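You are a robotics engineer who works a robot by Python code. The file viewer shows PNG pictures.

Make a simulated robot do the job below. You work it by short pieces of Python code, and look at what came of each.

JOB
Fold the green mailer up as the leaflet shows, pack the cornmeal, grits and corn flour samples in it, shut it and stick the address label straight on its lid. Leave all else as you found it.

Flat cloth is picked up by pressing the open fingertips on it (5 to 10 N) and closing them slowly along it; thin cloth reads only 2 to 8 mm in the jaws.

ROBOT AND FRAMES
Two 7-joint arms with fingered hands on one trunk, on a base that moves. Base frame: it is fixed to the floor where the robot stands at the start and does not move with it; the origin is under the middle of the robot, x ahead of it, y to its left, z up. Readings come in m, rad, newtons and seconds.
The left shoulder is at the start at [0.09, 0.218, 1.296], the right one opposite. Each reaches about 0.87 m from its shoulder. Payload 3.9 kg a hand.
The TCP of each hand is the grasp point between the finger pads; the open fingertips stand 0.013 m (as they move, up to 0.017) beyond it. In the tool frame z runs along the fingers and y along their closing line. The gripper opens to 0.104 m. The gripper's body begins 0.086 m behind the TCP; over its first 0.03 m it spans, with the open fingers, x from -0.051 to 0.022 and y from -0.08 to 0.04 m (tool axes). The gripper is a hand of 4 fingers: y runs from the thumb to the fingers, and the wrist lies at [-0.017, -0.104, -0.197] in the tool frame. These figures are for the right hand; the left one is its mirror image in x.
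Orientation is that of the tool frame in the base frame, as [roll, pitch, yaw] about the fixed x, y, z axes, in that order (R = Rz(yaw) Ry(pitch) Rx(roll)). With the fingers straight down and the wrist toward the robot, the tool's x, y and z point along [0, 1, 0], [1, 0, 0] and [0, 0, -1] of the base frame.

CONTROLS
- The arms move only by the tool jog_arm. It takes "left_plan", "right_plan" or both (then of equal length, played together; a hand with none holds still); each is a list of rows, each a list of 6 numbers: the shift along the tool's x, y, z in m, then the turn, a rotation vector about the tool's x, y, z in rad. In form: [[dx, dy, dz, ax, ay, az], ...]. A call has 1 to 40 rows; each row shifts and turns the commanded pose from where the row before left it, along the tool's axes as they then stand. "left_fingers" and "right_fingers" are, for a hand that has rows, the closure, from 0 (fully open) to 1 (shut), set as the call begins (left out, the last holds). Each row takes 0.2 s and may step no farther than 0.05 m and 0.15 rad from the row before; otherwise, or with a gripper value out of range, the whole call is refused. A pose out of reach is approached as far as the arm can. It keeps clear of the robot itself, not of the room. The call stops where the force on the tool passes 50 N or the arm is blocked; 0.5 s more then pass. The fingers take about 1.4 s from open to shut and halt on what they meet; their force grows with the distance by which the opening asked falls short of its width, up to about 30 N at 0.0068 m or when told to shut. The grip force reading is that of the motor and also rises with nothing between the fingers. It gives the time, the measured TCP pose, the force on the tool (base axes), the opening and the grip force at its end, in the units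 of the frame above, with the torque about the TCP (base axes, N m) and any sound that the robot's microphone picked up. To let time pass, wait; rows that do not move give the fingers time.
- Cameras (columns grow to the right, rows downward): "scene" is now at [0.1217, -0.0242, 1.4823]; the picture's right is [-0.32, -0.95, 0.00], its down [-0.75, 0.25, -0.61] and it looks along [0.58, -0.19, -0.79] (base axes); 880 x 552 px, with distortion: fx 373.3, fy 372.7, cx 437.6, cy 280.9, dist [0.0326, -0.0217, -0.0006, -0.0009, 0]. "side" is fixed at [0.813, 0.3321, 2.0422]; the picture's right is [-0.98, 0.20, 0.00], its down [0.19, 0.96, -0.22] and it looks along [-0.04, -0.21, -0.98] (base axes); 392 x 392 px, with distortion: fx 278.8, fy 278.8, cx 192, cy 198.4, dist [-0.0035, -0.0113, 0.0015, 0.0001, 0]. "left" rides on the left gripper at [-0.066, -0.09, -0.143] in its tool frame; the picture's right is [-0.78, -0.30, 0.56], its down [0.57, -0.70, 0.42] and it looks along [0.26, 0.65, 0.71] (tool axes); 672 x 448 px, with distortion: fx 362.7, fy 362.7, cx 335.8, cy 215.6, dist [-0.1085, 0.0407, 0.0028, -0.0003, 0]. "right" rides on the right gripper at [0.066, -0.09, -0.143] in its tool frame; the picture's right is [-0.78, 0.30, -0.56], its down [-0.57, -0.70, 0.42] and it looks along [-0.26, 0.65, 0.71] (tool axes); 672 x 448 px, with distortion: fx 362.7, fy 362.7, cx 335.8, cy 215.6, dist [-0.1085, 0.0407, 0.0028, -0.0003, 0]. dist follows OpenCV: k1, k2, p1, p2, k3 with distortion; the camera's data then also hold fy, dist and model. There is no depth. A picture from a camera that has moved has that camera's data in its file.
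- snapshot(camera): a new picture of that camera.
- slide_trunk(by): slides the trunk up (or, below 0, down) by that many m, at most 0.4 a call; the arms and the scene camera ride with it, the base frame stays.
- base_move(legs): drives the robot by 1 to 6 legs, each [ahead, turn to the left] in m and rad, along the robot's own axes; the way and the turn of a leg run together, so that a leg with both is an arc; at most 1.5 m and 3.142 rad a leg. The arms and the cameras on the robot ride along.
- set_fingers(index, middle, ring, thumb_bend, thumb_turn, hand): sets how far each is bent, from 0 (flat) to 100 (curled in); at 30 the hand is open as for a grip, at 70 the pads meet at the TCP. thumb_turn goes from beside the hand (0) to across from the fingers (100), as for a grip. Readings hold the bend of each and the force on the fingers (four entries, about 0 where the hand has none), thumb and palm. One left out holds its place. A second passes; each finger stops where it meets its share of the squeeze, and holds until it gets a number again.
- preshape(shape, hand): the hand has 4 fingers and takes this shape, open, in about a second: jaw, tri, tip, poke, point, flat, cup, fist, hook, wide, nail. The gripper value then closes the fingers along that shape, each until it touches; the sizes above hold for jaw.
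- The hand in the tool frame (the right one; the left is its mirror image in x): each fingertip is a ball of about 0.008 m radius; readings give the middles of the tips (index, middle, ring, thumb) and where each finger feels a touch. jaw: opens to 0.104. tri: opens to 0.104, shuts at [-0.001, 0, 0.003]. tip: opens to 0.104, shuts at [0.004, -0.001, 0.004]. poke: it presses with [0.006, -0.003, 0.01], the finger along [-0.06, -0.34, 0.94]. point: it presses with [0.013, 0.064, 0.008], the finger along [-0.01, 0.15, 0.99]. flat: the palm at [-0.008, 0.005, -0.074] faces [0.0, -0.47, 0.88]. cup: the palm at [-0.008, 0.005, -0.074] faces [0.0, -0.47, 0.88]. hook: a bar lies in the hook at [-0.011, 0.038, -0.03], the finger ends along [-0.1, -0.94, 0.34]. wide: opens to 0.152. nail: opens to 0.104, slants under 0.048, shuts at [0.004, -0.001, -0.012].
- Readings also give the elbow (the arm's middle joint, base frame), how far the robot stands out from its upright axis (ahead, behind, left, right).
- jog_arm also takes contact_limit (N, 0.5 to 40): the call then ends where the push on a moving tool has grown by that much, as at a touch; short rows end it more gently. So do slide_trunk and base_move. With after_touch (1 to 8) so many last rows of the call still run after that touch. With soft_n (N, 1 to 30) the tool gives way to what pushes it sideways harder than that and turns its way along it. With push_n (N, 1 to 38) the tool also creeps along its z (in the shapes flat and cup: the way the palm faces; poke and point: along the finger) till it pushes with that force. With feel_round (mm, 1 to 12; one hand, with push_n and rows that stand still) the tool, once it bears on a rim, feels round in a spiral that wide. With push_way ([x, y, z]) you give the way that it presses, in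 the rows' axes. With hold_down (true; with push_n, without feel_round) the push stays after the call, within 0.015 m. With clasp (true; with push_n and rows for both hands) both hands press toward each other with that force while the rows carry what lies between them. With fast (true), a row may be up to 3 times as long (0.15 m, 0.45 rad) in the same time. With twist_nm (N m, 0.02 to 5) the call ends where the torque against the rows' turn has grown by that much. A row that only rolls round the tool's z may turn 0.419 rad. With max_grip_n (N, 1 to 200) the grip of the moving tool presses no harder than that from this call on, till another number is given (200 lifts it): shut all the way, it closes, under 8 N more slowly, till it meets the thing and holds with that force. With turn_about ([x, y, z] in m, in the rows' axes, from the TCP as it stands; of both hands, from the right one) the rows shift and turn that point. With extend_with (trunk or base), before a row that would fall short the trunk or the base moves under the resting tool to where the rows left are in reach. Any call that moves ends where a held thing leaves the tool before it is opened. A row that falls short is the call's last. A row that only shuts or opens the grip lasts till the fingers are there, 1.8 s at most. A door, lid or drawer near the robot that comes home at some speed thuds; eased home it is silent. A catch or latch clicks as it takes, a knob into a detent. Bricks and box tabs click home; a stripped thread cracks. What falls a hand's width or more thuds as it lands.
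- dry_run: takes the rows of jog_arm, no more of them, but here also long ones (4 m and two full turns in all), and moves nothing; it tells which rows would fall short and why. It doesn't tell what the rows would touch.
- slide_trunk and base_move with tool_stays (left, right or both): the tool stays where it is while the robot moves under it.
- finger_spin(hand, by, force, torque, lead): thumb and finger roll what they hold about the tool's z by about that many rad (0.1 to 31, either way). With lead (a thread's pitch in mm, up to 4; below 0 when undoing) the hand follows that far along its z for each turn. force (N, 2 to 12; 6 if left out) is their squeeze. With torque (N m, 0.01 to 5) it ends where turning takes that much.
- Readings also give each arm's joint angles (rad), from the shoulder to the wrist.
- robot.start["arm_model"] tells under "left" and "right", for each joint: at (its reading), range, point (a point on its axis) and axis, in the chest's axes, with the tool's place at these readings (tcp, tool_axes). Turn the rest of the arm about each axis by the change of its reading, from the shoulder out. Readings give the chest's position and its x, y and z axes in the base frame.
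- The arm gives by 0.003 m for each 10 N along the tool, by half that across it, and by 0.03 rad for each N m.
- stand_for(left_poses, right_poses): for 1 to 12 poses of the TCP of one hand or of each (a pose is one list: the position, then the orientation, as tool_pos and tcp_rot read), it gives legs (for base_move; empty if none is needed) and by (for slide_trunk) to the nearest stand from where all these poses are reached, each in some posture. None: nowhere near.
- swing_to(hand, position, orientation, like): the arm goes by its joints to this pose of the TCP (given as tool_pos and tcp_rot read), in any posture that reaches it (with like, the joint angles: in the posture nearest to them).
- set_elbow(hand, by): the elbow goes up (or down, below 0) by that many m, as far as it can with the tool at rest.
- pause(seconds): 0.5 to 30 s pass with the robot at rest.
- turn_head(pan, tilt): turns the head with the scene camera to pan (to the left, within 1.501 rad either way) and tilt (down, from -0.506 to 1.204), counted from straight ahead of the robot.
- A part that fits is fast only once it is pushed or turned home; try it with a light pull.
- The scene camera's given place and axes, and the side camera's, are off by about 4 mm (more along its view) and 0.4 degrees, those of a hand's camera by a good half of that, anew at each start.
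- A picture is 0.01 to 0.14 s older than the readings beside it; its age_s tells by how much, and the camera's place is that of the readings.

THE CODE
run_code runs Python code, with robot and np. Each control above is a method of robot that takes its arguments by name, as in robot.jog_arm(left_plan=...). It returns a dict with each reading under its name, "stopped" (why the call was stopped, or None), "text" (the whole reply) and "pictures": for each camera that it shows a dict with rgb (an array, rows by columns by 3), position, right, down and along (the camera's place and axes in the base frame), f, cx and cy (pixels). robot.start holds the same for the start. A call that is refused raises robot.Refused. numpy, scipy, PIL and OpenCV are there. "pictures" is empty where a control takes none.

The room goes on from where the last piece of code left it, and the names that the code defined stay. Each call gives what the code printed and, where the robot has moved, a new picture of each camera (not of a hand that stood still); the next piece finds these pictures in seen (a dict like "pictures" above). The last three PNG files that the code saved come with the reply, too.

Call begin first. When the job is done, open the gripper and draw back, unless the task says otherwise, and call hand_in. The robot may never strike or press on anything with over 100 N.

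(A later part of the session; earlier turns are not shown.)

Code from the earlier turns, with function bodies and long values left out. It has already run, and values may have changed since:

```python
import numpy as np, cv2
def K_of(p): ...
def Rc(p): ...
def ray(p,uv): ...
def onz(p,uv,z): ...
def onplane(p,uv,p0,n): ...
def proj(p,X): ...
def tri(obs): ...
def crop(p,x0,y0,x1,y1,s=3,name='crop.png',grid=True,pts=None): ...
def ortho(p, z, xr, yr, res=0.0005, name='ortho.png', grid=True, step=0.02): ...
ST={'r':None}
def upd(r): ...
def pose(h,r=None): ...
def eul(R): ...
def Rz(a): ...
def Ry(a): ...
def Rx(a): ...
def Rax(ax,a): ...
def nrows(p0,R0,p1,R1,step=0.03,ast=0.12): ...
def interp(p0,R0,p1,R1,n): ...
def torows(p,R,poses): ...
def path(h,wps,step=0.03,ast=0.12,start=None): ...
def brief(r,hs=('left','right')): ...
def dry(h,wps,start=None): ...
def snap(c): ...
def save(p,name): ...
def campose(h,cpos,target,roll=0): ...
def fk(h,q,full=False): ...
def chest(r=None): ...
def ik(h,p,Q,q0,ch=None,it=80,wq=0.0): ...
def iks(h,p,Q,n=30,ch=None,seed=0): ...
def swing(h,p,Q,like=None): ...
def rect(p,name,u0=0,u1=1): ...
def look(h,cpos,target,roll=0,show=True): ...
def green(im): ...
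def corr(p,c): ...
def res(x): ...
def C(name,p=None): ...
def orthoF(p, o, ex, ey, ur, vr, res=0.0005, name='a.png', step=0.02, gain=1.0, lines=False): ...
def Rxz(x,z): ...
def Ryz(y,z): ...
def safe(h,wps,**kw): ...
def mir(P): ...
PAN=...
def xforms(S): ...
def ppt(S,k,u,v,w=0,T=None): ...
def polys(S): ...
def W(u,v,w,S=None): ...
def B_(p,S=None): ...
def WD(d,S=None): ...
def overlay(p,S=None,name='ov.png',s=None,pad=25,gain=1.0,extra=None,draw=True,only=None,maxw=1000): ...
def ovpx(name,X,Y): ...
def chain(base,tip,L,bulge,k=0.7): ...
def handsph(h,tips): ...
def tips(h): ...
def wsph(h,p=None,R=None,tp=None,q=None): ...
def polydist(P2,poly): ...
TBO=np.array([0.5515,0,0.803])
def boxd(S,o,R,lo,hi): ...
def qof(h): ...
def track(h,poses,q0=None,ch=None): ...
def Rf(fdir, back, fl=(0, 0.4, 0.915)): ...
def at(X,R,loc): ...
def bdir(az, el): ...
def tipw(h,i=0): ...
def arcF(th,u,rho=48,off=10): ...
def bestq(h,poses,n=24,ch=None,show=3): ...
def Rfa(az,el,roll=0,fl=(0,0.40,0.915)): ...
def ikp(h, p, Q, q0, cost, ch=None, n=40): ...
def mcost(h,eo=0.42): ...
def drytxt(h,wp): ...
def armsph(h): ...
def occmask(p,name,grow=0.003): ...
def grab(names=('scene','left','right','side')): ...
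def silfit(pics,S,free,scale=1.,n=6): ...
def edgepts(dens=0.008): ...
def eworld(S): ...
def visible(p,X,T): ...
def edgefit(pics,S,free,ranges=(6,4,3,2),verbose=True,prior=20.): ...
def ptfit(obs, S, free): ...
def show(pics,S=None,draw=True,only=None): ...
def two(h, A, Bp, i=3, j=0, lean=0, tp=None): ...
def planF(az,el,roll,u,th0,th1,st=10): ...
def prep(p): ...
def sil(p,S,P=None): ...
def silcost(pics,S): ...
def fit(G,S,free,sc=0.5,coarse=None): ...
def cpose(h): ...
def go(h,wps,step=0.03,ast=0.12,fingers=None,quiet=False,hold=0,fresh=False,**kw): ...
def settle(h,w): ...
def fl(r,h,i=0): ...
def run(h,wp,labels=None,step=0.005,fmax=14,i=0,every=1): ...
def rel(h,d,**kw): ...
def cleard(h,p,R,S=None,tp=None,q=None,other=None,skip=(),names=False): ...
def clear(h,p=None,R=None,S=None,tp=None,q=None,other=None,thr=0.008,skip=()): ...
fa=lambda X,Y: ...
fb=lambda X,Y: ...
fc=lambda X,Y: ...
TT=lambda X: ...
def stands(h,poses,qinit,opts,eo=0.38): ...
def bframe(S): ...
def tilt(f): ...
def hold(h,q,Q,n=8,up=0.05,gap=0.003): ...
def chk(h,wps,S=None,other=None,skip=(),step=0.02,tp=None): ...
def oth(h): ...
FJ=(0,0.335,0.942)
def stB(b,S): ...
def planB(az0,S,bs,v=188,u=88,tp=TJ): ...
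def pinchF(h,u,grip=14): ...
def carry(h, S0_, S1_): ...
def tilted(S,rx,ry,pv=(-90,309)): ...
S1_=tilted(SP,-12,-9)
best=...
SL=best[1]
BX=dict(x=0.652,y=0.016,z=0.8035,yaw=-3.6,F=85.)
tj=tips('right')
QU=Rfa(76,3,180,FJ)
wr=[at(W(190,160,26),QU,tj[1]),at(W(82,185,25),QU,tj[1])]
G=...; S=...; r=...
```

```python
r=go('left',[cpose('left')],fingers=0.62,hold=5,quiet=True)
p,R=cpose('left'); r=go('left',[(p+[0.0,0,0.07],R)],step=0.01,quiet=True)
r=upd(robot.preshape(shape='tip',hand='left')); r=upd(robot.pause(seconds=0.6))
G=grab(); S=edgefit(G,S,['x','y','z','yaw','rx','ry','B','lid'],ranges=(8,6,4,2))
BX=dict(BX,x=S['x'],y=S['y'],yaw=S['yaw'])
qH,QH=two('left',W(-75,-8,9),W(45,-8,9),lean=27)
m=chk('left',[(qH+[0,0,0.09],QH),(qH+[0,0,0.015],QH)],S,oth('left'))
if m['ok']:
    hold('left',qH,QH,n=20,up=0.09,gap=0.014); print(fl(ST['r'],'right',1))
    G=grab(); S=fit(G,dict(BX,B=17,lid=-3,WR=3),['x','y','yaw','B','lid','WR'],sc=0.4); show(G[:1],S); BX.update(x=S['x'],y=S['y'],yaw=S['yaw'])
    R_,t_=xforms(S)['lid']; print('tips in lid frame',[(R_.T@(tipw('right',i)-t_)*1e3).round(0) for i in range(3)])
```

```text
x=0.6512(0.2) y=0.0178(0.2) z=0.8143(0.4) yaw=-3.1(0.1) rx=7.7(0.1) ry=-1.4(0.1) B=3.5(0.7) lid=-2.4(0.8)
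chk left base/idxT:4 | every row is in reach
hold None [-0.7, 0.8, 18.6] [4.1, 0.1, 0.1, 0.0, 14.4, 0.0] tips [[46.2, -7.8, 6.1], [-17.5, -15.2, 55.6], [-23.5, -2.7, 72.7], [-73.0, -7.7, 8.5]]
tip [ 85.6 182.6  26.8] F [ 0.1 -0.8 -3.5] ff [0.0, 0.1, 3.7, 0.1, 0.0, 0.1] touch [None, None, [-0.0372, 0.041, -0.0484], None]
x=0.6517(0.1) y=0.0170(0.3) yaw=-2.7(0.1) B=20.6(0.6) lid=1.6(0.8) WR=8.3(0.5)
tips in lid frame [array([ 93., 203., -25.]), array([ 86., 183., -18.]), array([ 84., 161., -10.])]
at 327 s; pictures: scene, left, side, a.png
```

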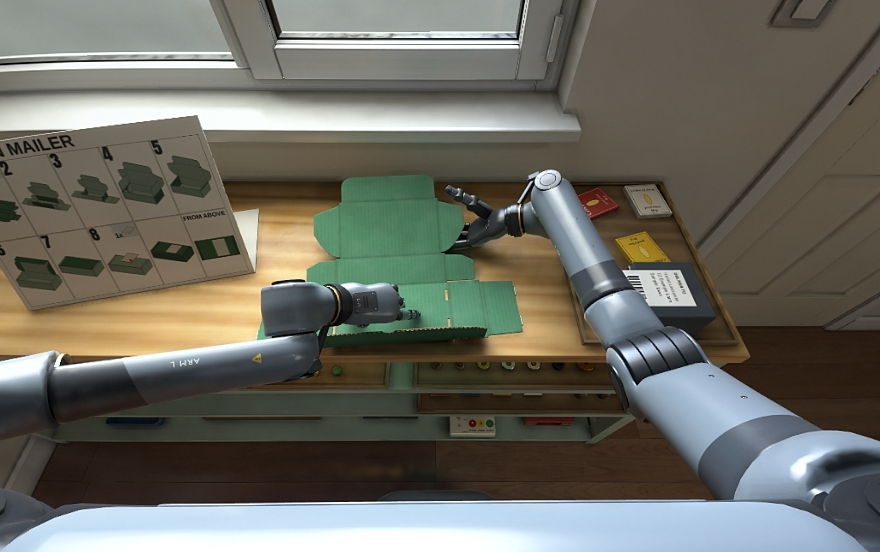

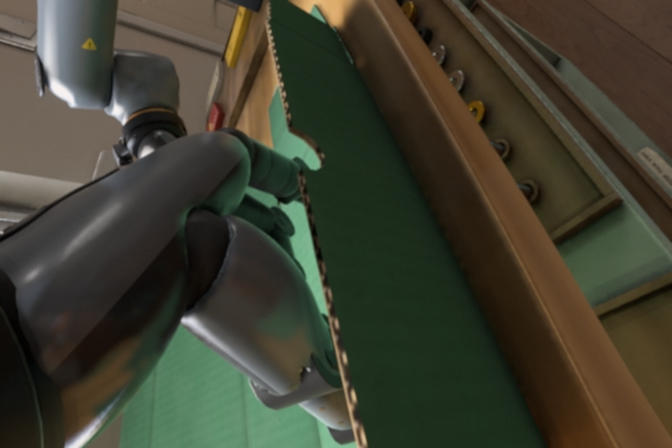

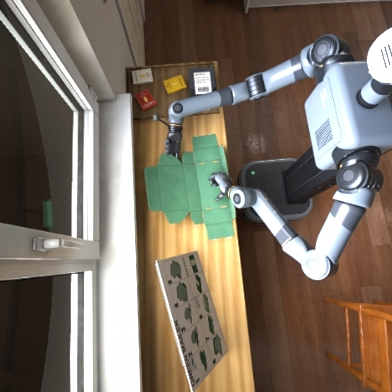

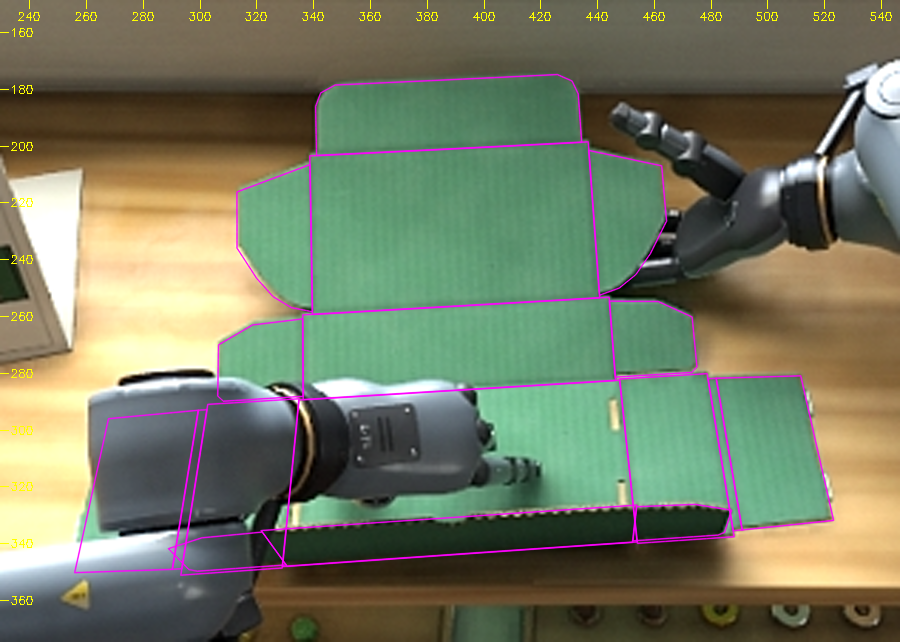

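```python
tj=tips('right')
def planB(bs,lag=-3):
    wp=[]
    for b in bs:
        s=dict(BX,B=b,lid=lag); X=ppt(s,'lid',84,160,-9); Rl=xforms(dict(s,lid=lag-12))['lid'][0]
        a=np.radians(76+14*min(1,(b-20)/70)); d=Rl@np.array([-np.sin(a),np.cos(a),0.09*min(1,(b-15)/20)])
        wp.append(at(X,Rf(d,-Rl[:,2],FJ),tj[2]))
    return wp
bs=list(range(28,119,9)); wp=planB(bs); oL=oth('right')
for w,b,a in zip(wp,bs,track('right',wp)): print(b,clear('right',*w,dict(BX,B=b,lid=-3),other=oL,q=a[0]),'| L:',clear('left',S=dict(BX,B=b,lid=-3)))
d=drytxt('right',wp); print(d)
```

```text
28 lid/ringT:-0 WR/ring1:3 | L: base/idxT:-3 table/idxT:-1
37 lid/ringT:-0 WR/ring1:5 | L: base/idxT:-3 table/idxT:-1
46 lid/ringT:-0 WR/ring1:5 | L: base/idxT:-3 table/idxT:-1
55 lid/ringT:-0 WR/ring1:5 | L: base/idxT:-3 table/idxT:-1
64 lid/ringT:-0 WR/ring1:5 | L: base/idxT:-3 table/idxT:-1
73 lid/ringT:-0 WR/ring1:6 | L: base/idxT:-3 table/idxT:-1
82 lid/ringT:-0 WR/ring1:6 | L: base/idxT:-3 table/idxT:-1
91 lid/ringT:-0 WR/ring1:6 | L: base/idxT:-3 table/idxT:-1
100 lid/ringT:-0 WR/ring1:6 | L: base/idxT:-3 table/idxT:-1
109 lid/ringT:-0 WR/ring1:6 | L: base/idxT:-3 table/idxT:-1
118 lid/ringT:-0 WR/ring1:6 | L: base/idxT:-3 T/wrist:6 table/idxT:-1
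every row is in reach
at 329 s; pictures: scene, side
```

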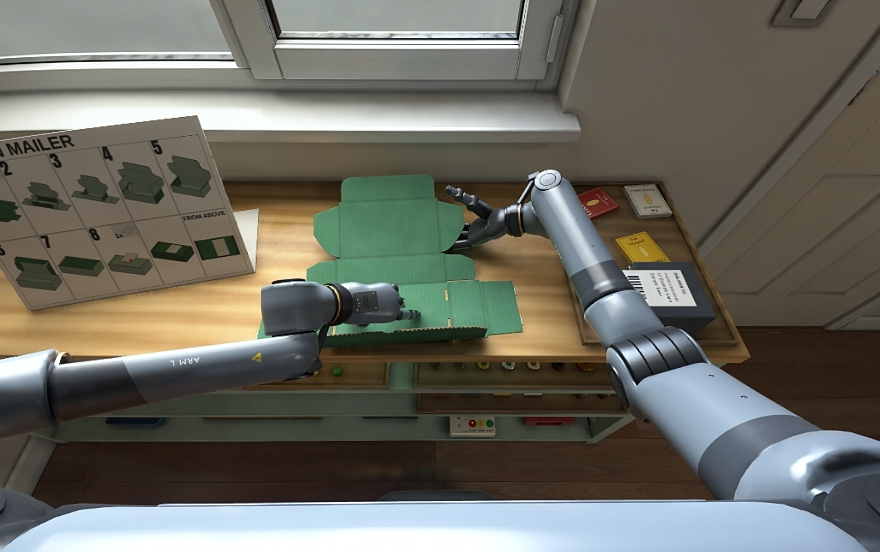

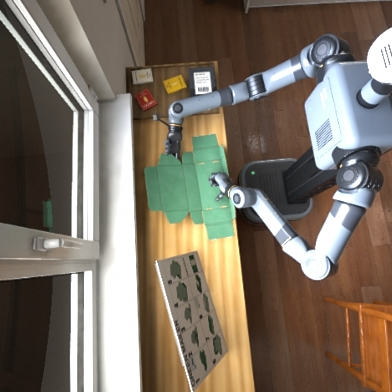

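```python
run('right',wp[:-1],bs,step=0.007,i=2,fmax=10)
G=grab(); S=fit(G,dict(BX,B=108,lid=-3,WR=0),['x','y','yaw','B','lid','WR'],sc=0.4,coarse=['B','lid']); show(G,S)
```

```text
28  tip [ 82.8 151.5  36.2] F [-0.1  3.2 -1.6] ff [0.0, 0.0, 3.3, 0.0, 0.0, 0.0] touch [None, None, [-0.0361, 0.0558, 0.0023], None]
37  tip [ 84.4 144.6  50.5] F [-0.2  3.1 -1.4] ff [0.1, 0.0, 3.4, 0.0, 0.0, 0.0] touch [None, None, [-0.0356, 0.0552, 0.0018], None]
46  tip [ 83.5 136.1  61. ] F [-1.6  1.5 -2.6] ff [0.0, 0.0, 3.2, 0.0, 0.1, 0.1] touch [None, None, [-0.0363, 0.0547, 0.0013], None]
55  tip [ 82.9 124.8  73.4] F [-0.3  1.9 -1.9] ff [0.1, 0.0, 3.0, 0.1, 0.0, 0.0] touch [None, None, [-0.0359, 0.0542, 0.0023], None]
64  tip [ 84.3 114.2  81.3] F [-0.1  2.7 -2.6] ff [0.0, 0.0, 2.7, 0.1, 0.0, 0.0] touch [None, None, [-0.0359, 0.0552, 0.0021], None]
73  tip [ 82.6 100.4  89. ] F [ 1.   1.6 -1.8] ff [0.0, 0.0, 2.5, 0.0, 0.0, 0.0] touch [None, None, [-0.036, 0.0552, 0.0031], None]
82  tip [83.3 86.5 93.2] F [-0.2  2.3 -1.1] ff [0.0, 0.0, 2.3, 0.0, 0.0, 0.0] touch [None, None, [-0.0363, 0.0554, 0.0039], None]
91  tip [83.8 69.  96.5] F [-0.3  1.7 -0.9] ff [0.1, 0.1, 1.8, 0.0, 0.0, 0.0] touch [None, None, [-0.0377, 0.054, 0.0024], None]
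100  tip [84.  55.7 96.9] F [ 0.7  2.2 -0.5] ff [0.1, 0.1, 1.9, 0.0, 0.1, 0.0] touch [None, None, [-0.0358, 0.054, 0.0037], None]
109  tip [81.9 40.9 91.4] F [0.4 1.1 0.6] ff [0.1, 0.1, 1.9, 0.1, 0.1, 0.0] touch [None, None, [-0.0372, 0.0543, 0.0028], None]
x=0.6525(0.1) y=0.0185(0.3) yaw=-2.6(0.0) B=113.5(0.3) lid=-3.2(0.4) WR=1.4(0.8)
at 347 s; pictures: scene, right, left, side, a.png, b.png, c.png
```

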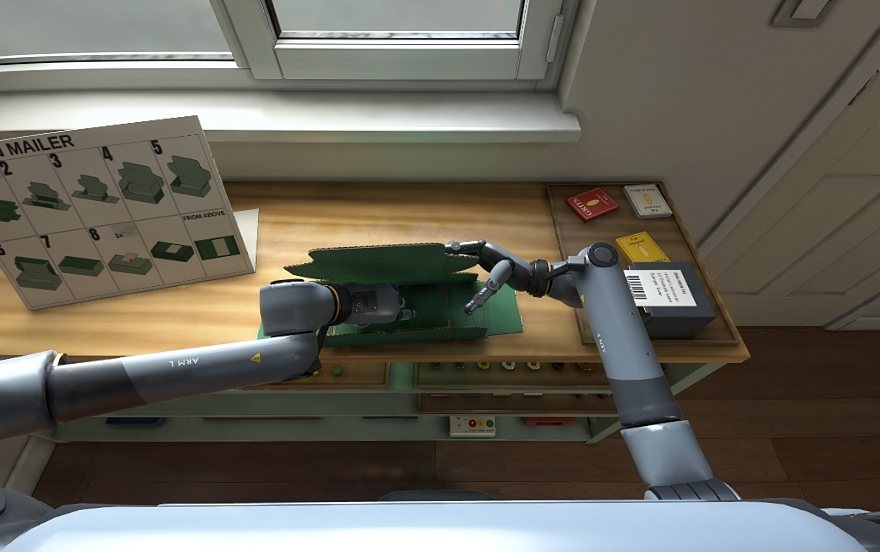

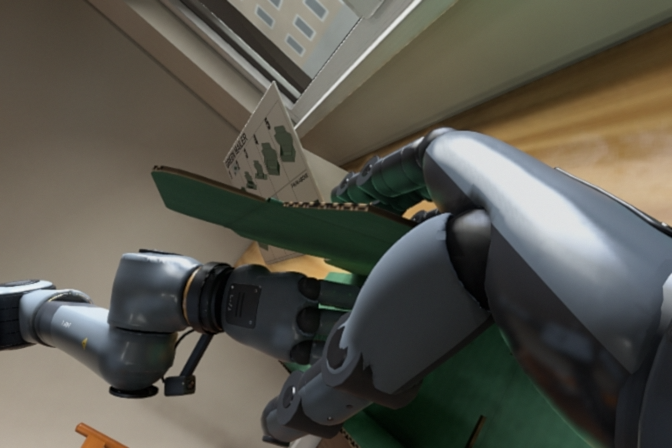

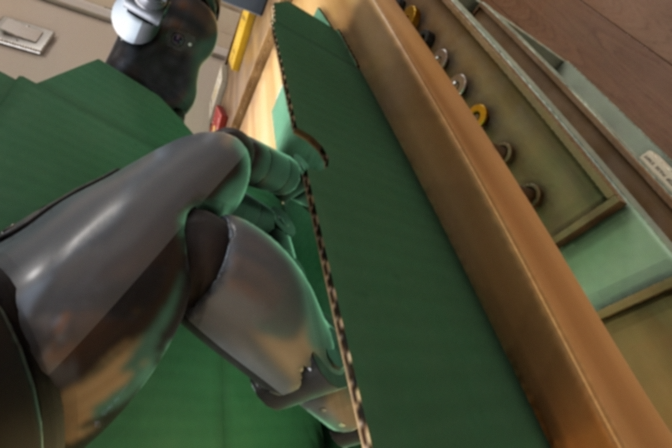

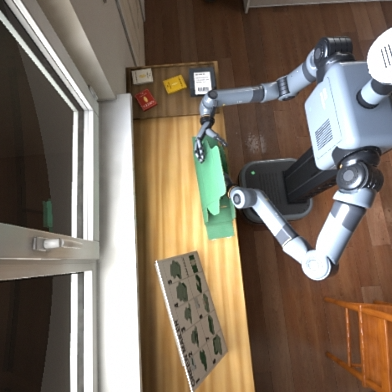

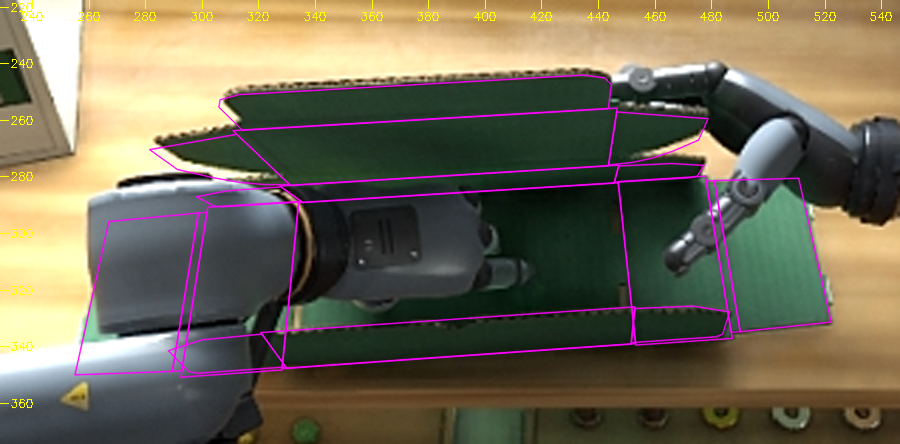

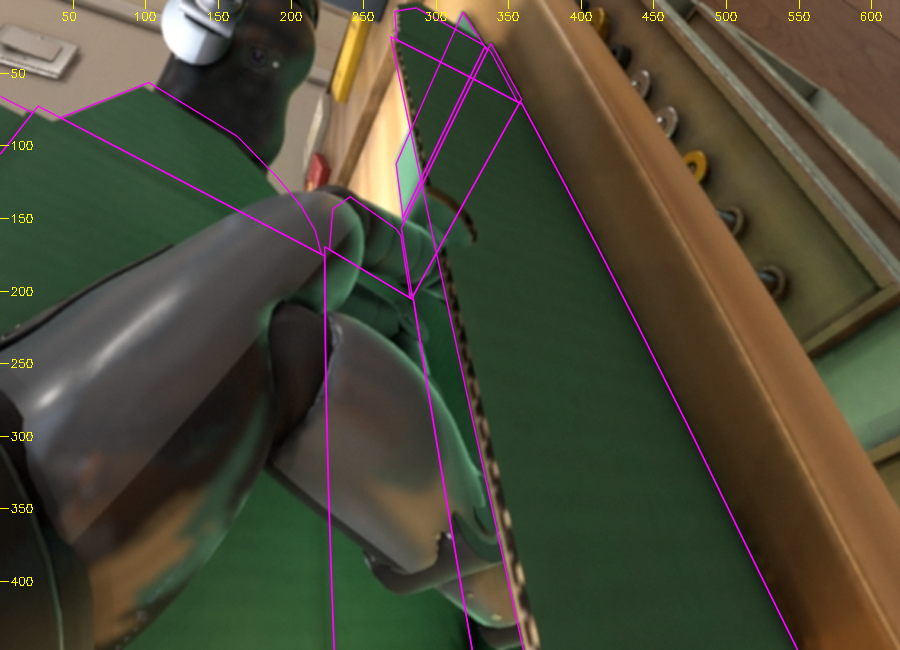

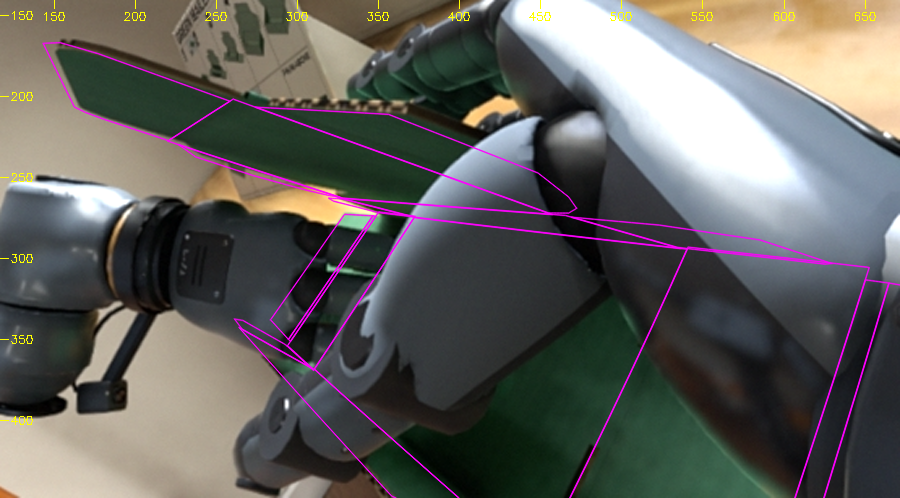

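```python
run('right',planB([116]),[116],step=0.005,i=2,fmax=10)
run('right',planB([105,95,85,75,66]),[105,95,85,75,66],step=0.008,i=2,fmax=10)
r=upd(robot.pause(seconds=2))
G=grab(); S=fit(G,dict(BX,B=86,lid=0,WR=0),['x','y','yaw','B','lid','WR','T','F'],sc=0.3,coarse=['B']); show(G,S)
```

```text
116  tip [82.5 31.  90.8] F [0.4 1.4 0.3] ff [0.0, 0.0, 1.7, 0.0, 0.1, 0.0] touch [None, None, [-0.0373, 0.0549, 0.003], None]
105  tip [81.3 50.6 94.2] F [-0.   0.8  0.6] ff [0.0, 0.0, 0.6, 0.0, 0.0, 0.0] touch [None, None, [-0.0373, 0.0541, 0.0024], None]
95  tip [81.3 64.9 94.1] F [0.1 0.7 0. ] ff [0.0, 0.0, 0.7, 0.0, 0.0, 0.0] touch [None, None, [-0.0373, 0.0539, 0.003], None]
85  tip [82.5 82.5 93.4] F [-0.3  0.6  0.3] ff [0.0, 0.1, 0.2, 0.0, 0.0, 0.0] touch None
75  tip [81.7 98.3 89.8] F [-0.4  0.1 -0.6] ff [0.1, 0.0, 0.0, 0.0, 0.0, 0.0] touch None
66  tip [ 81.7 111.7  83.6] F [-0.9  0.5 -0.1] ff [0.0, 0.0, 0.0, 0.0, 0.0, 0.0] touch None
x=0.6524(0.1) y=0.0172(0.3) yaw=-2.6(0.1) B=78.3(0.2) lid=7.7(0.4) WR=-2.2(0.5) T=-7.7(0.5) F=84.2(0.2)
at 361 s; pictures: scene, right, side, a.png, b.png, c.png
```

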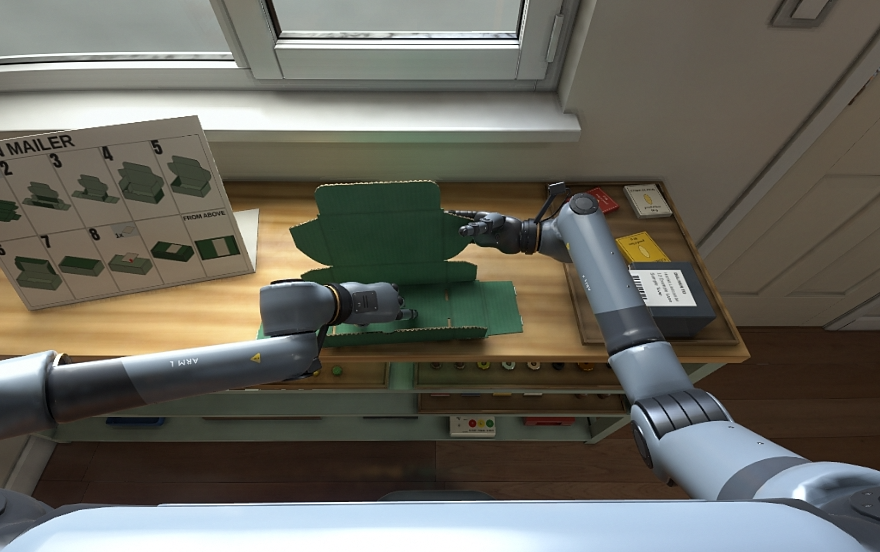

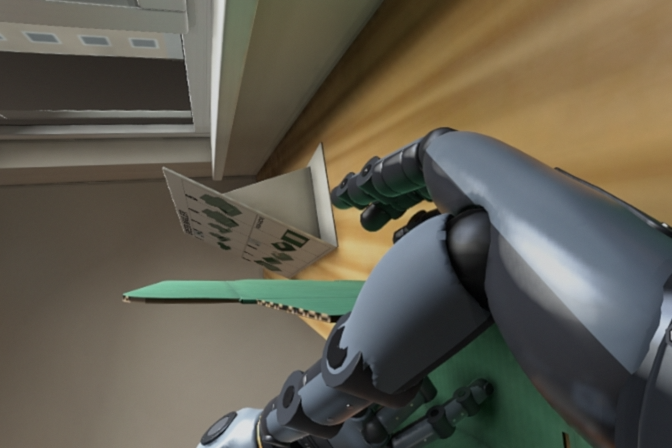

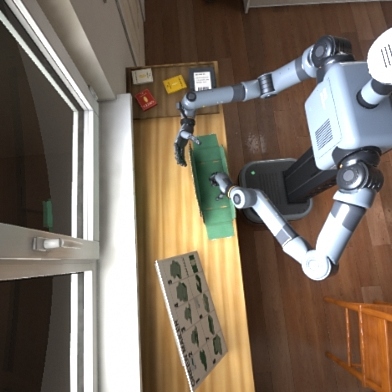

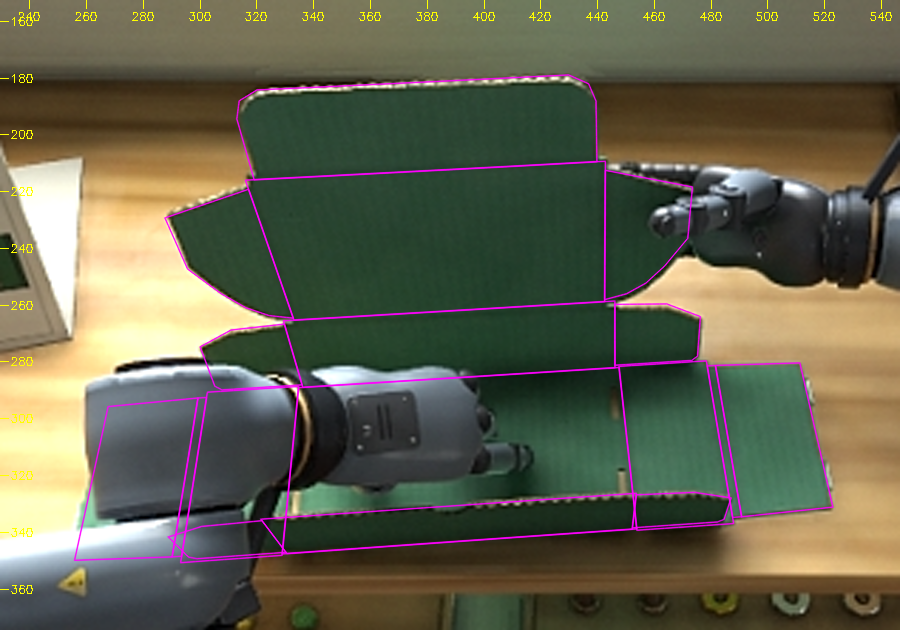

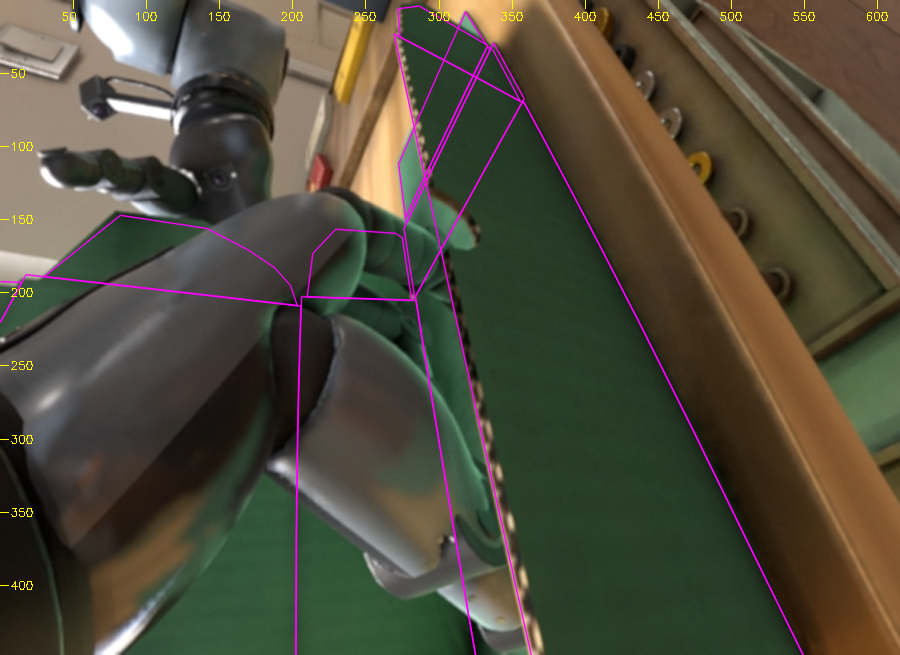

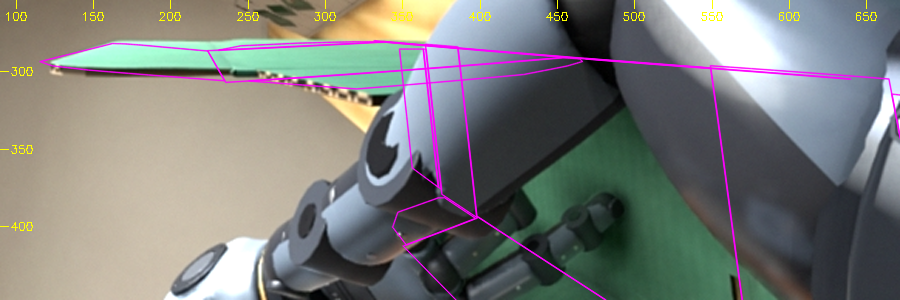

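```python
add=r'''
def xforms(S):
    o,R=bframe(S); T={'base':(R,o)}; hw=S.get('h',0.)
    for k,(par,hp,ax,poly) in PAN.items():
        if par is None: continue
        Rp,tp=T[par]; Rh=Rax([ax[0],ax[1],0],S.get(k,0.)); c=np.array([hp[0],hp[1],hw])*1e-3
        T[k]=(Rp@Rh,tp+Rp@(c-Rh@c))
    return T
'''
open('lib8.py','a').write(add); exec(add)
S2=edgefit(G,dict(S,B=83,lid=0,T=0,WR=0),['x','y','z','yaw','B','F','h'])
S3=edgefit(G,S2,['x','y','z','yaw','B','F','h','lid','T','WR','WL'])
show([G[0],G[2]],S2); crop(G[2],100,250,380,340,4,'c.png')
```

```text
x=0.6569(0.2) y=0.0164(0.3) z=0.7983(0.2) yaw=-2.6(0.1) B=85.3(0.1) F=82.2(0.2) h=3.0(0.2)
x=0.6567(0.3) y=0.0166(0.3) z=0.7989(0.4) yaw=-2.6(0.1) B=85.8(0.7) F=81.8(0.2) h=3.6(0.3) lid=0.1(0.8) T=-0.5(0.7) WR=-2.1(0.5) WL=-2.8(0.6)
at 361 s; pictures: a.png, b.png, c.png
```

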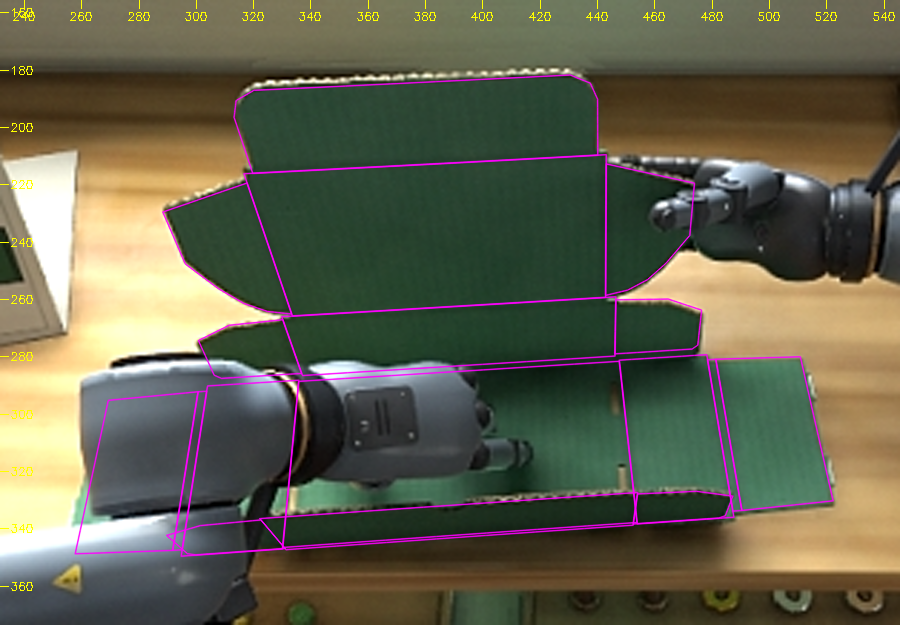

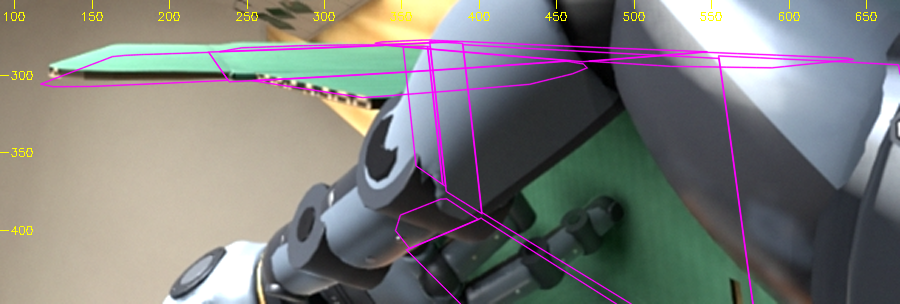

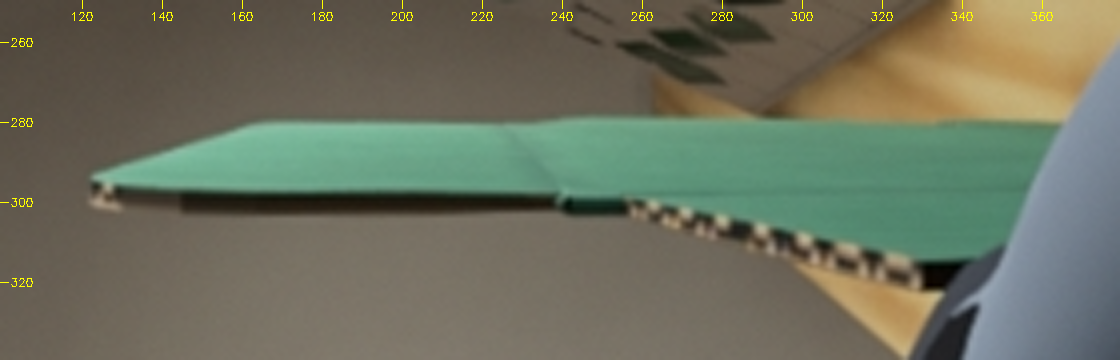

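```python
BX.update(x=0.6524,y=0.0172,yaw=-2.6,z=0.8033,F=84.5); TBO[2]=0.8018
bs=[76,86,96,106,114,121]; run('right',planB(bs),bs,step=0.007,i=2,fmax=10,every=5)
bs=[110,98,86,76,68]; run('right',planB(bs),bs,step=0.008,i=2,fmax=10,every=2)
r=upd(robot.pause(seconds=2))
G=grab(); S=fit(G,dict(BX,B=88),['x','y','yaw','B','F'],sc=0.3,coarse=['B']); show([G[0],G[2]],S)
```

```text
76  tip [83.6 95.7 89. ] F [0.4 0.1 0. ] ff [0.0, 0.0, 0.0, 0.0, 0.0, 0.0] touch None
121  tip [82.4 23.4 86.1] F [-0.4  1.8  0.4] ff [0.1, 0.1, 1.7, 0.1, 0.0, 0.0] touch [None, None, [-0.0362, 0.054, 0.0023], None]
110  tip [83.  40.8 93.3] F [1.1 1.  0.5] ff [0.1, 0.0, 0.8, 0.1, 0.1, 0.1] touch [None, None, [-0.0368, 0.0523, 0.0038], None]
86  tip [83.4 78.7 93.5] F [ 0.5  0.1 -1. ] ff [0.0, 0.0, 0.1, 0.0, 0.1, 0.1] touch None
68  tip [ 83.4 105.9  83.7] F [-0.4  0.5  0.1] ff [0.0, 0.0, 0.0, 0.1, 0.0, 0.0] touch None
x=0.6524(0.1) y=0.0179(0.2) yaw=-2.6(0.1) B=88.0(0.1) F=81.0(0.2)
at 380 s; pictures: scene, right, side, a.png, b.png
```

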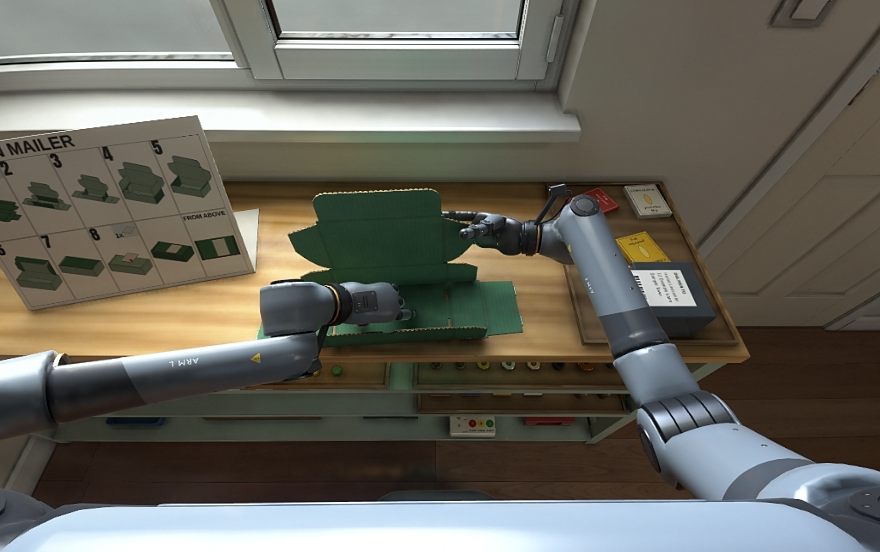

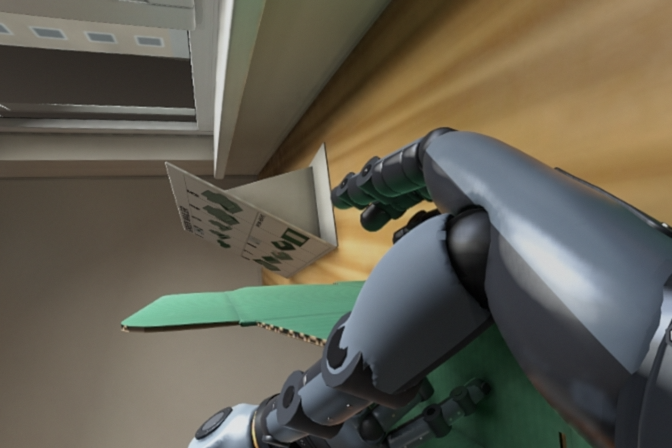

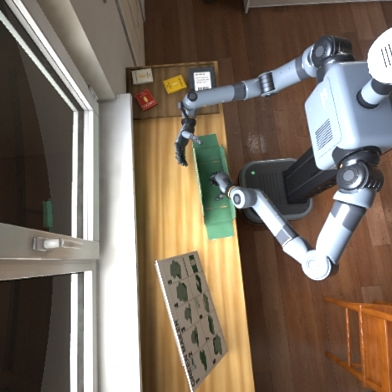

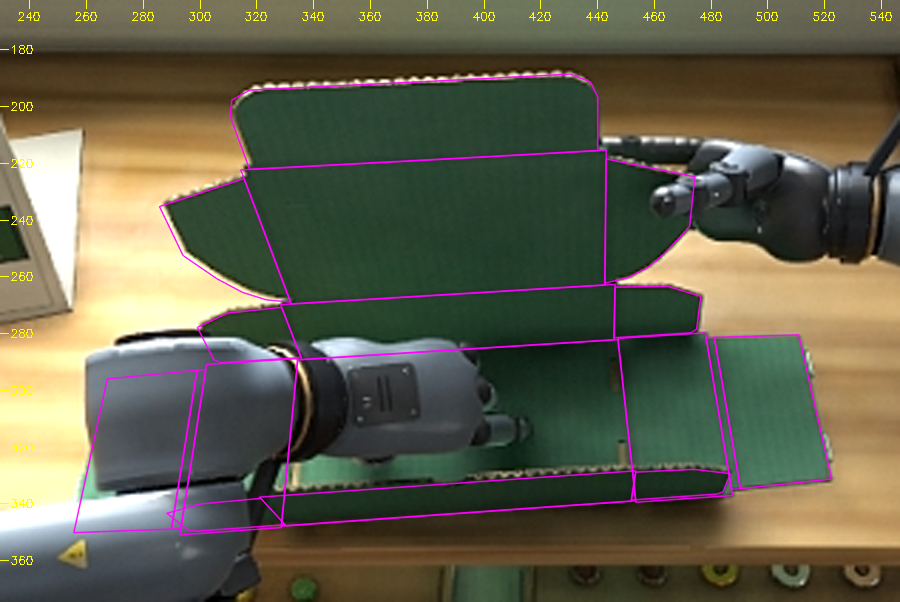

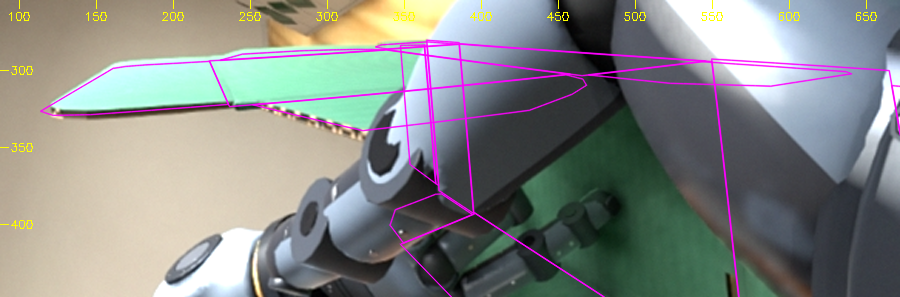

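```python
BX.update(B=88.,F=84.5,y=0.0176)
p,R=cpose('right'); wr=[(p+WD([0.10,0.0,0.02]),R),(p+WD([0.16,-0.06,0.04]),Rfa(80,25,70,FJ))]
m=chk('right',wr,BX,oth('right'))
if m['ok']:
    r=go('right',wr,quiet=True,step=0.02); r=upd(robot.preshape(shape='point',hand='right')); r=upd(robot.pause(seconds=0.6))
    p,R=pose('left'); go('left',[(p+[0,0,0.02],R)],quiet=True,fresh=True)
    qH,QH=two('left',W(-88,2,9),W(30,2,9),lean=10); print(clear('left',qH,QH,dict(BX,F=122)))
    hold('left',qH,QH,n=18,up=0.02)
tr=tips('right')[0]; print(tr); oL=oth('right')
def planF2(ths,u=70,az=45,el=52,ro=10,sg=1): return [at(arcF(th,u,rho=50,off=11),Rfa(az,el,ro),tr) for th in ths]
ths=[60,80,95,108,116,122]; wp=planF2(ths)
for w,t in zip(wp,ths): print(t,clear('right',*w,dict(BX,F=max(t,84)),other=oL))
m=chk('right',[(wp[0][0]+[0,0,0.06],wp[0][1])]+wp,BX,oL)
```

```text
chk right disp/wrist:17 label/wrist:19 | every row is in reach
base/thT:-1 table/thT:2
hold None [-1.0, 0.5, 18.2] [3.6, 0.0, 0.1, 0.0, 14.6, 0.1] tips [[32.8, 1.8, 5.4], [-31.1, 11.3, 54.7], [-36.9, 28.3, 67.3], [-88.4, 4.7, 7.3]]
[ 0.0128  0.0629 -0.0008]
60 
80 F/idxT:5
95 F/idxT:2
108 F/idxT:2
116 F/idxT:2
122 F/idxT:2
chk right F/idxT:-8 FR/mid1:-1 | every row is in reach
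at 394 s; pictures: scene, right, left, side
```

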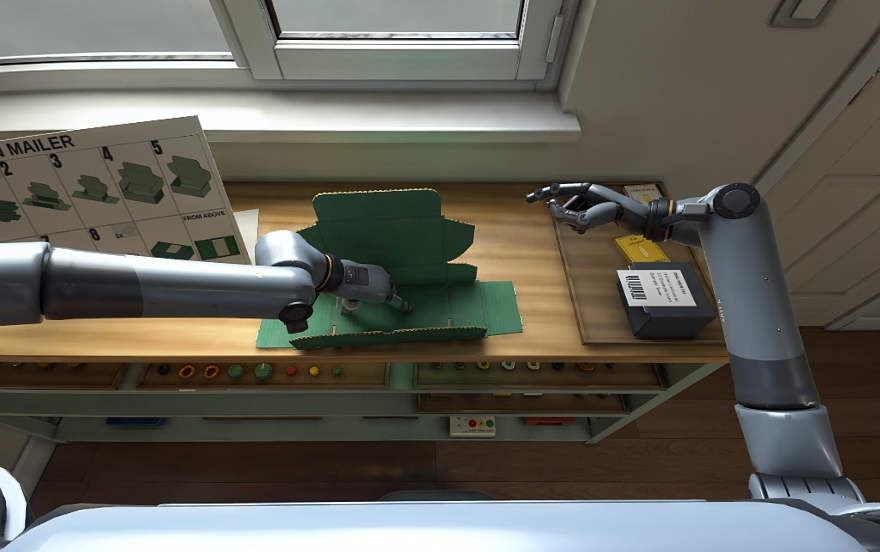

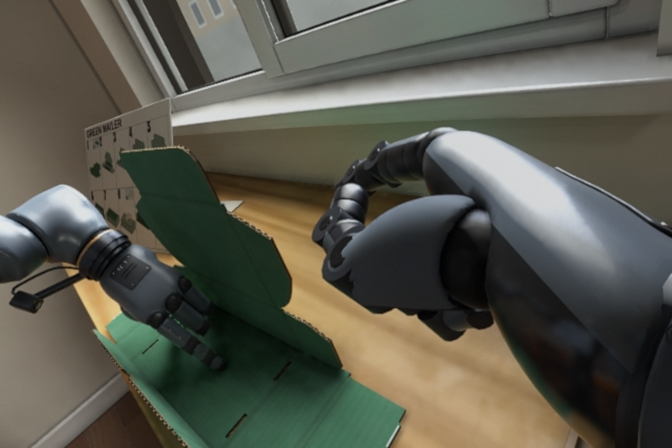

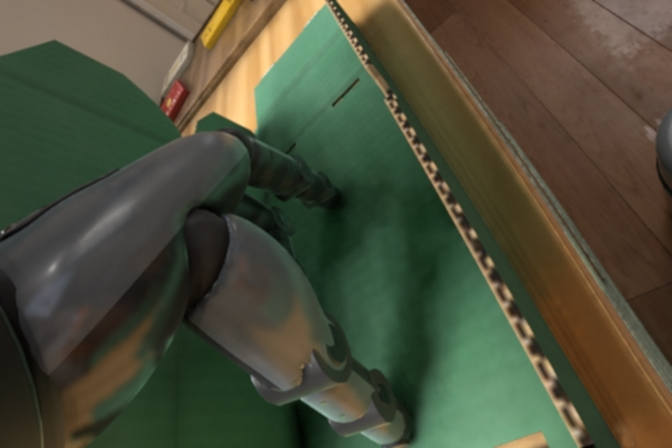

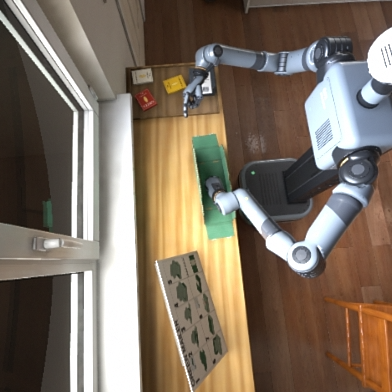

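```python
r=go('right',[(wp[0][0]+[0,0,0.06],wp[0][1]),wp[0]],quiet=True); settle('right',wp[0])
run('right',wp[1:],ths[1:],fmax=10,every=2)
run('right',planF2([105,85,62]),[105,85,62],step=0.008,every=2); r=upd(robot.pause(seconds=1.5))
G=grab(); S=fit(G,dict(BX,F=88),['x','y','yaw','B','F'],sc=0.2,coarse=[]); show(G,S)
```

```text
80  tip [ 70.1 -81.9  44.1] F [ 0.  -0.6  0.4] ff [0.1, 0.0, 0.0, 0.1, 0.0, 0.0] touch None
108  tip [ 68.8 -57.9  47.5] F [ 0.2 -2.9 -0.3] ff [3.0, 0.0, 0.0, 0.0, 0.0, 0.0] touch [[0.0093, 0.0698, 0.006], None, None, None]
122  tip [ 68.4 -45.2  46. ] F [ 0.9 -4.   0.2] ff [3.8, 0.0, 0.0, 0.1, 0.1, 0.0] touch [[0.0091, 0.0702, 0.0047], None, None, None]
105  tip [ 68.5 -58.9  49.4] F [ 1.4 -1.4  1.5] ff [1.4, 0.0, 0.0, 0.1, 0.0, 0.1] touch [[0.0086, 0.0727, 0.005], None, None, None]
62  tip [ 70.7 -95.8  36. ] F [-0.9  0.2 -0.3] ff [0.1, 0.1, 0.0, 0.0, 0.0, 0.0] touch None
x=0.6527(0.1) y=0.0178(0.2) yaw=-3.0(0.0) B=89.0(0.1) F=86.7(0.1)
at 409 s; pictures: scene, right, left, side, a.png, b.png, c.png
```

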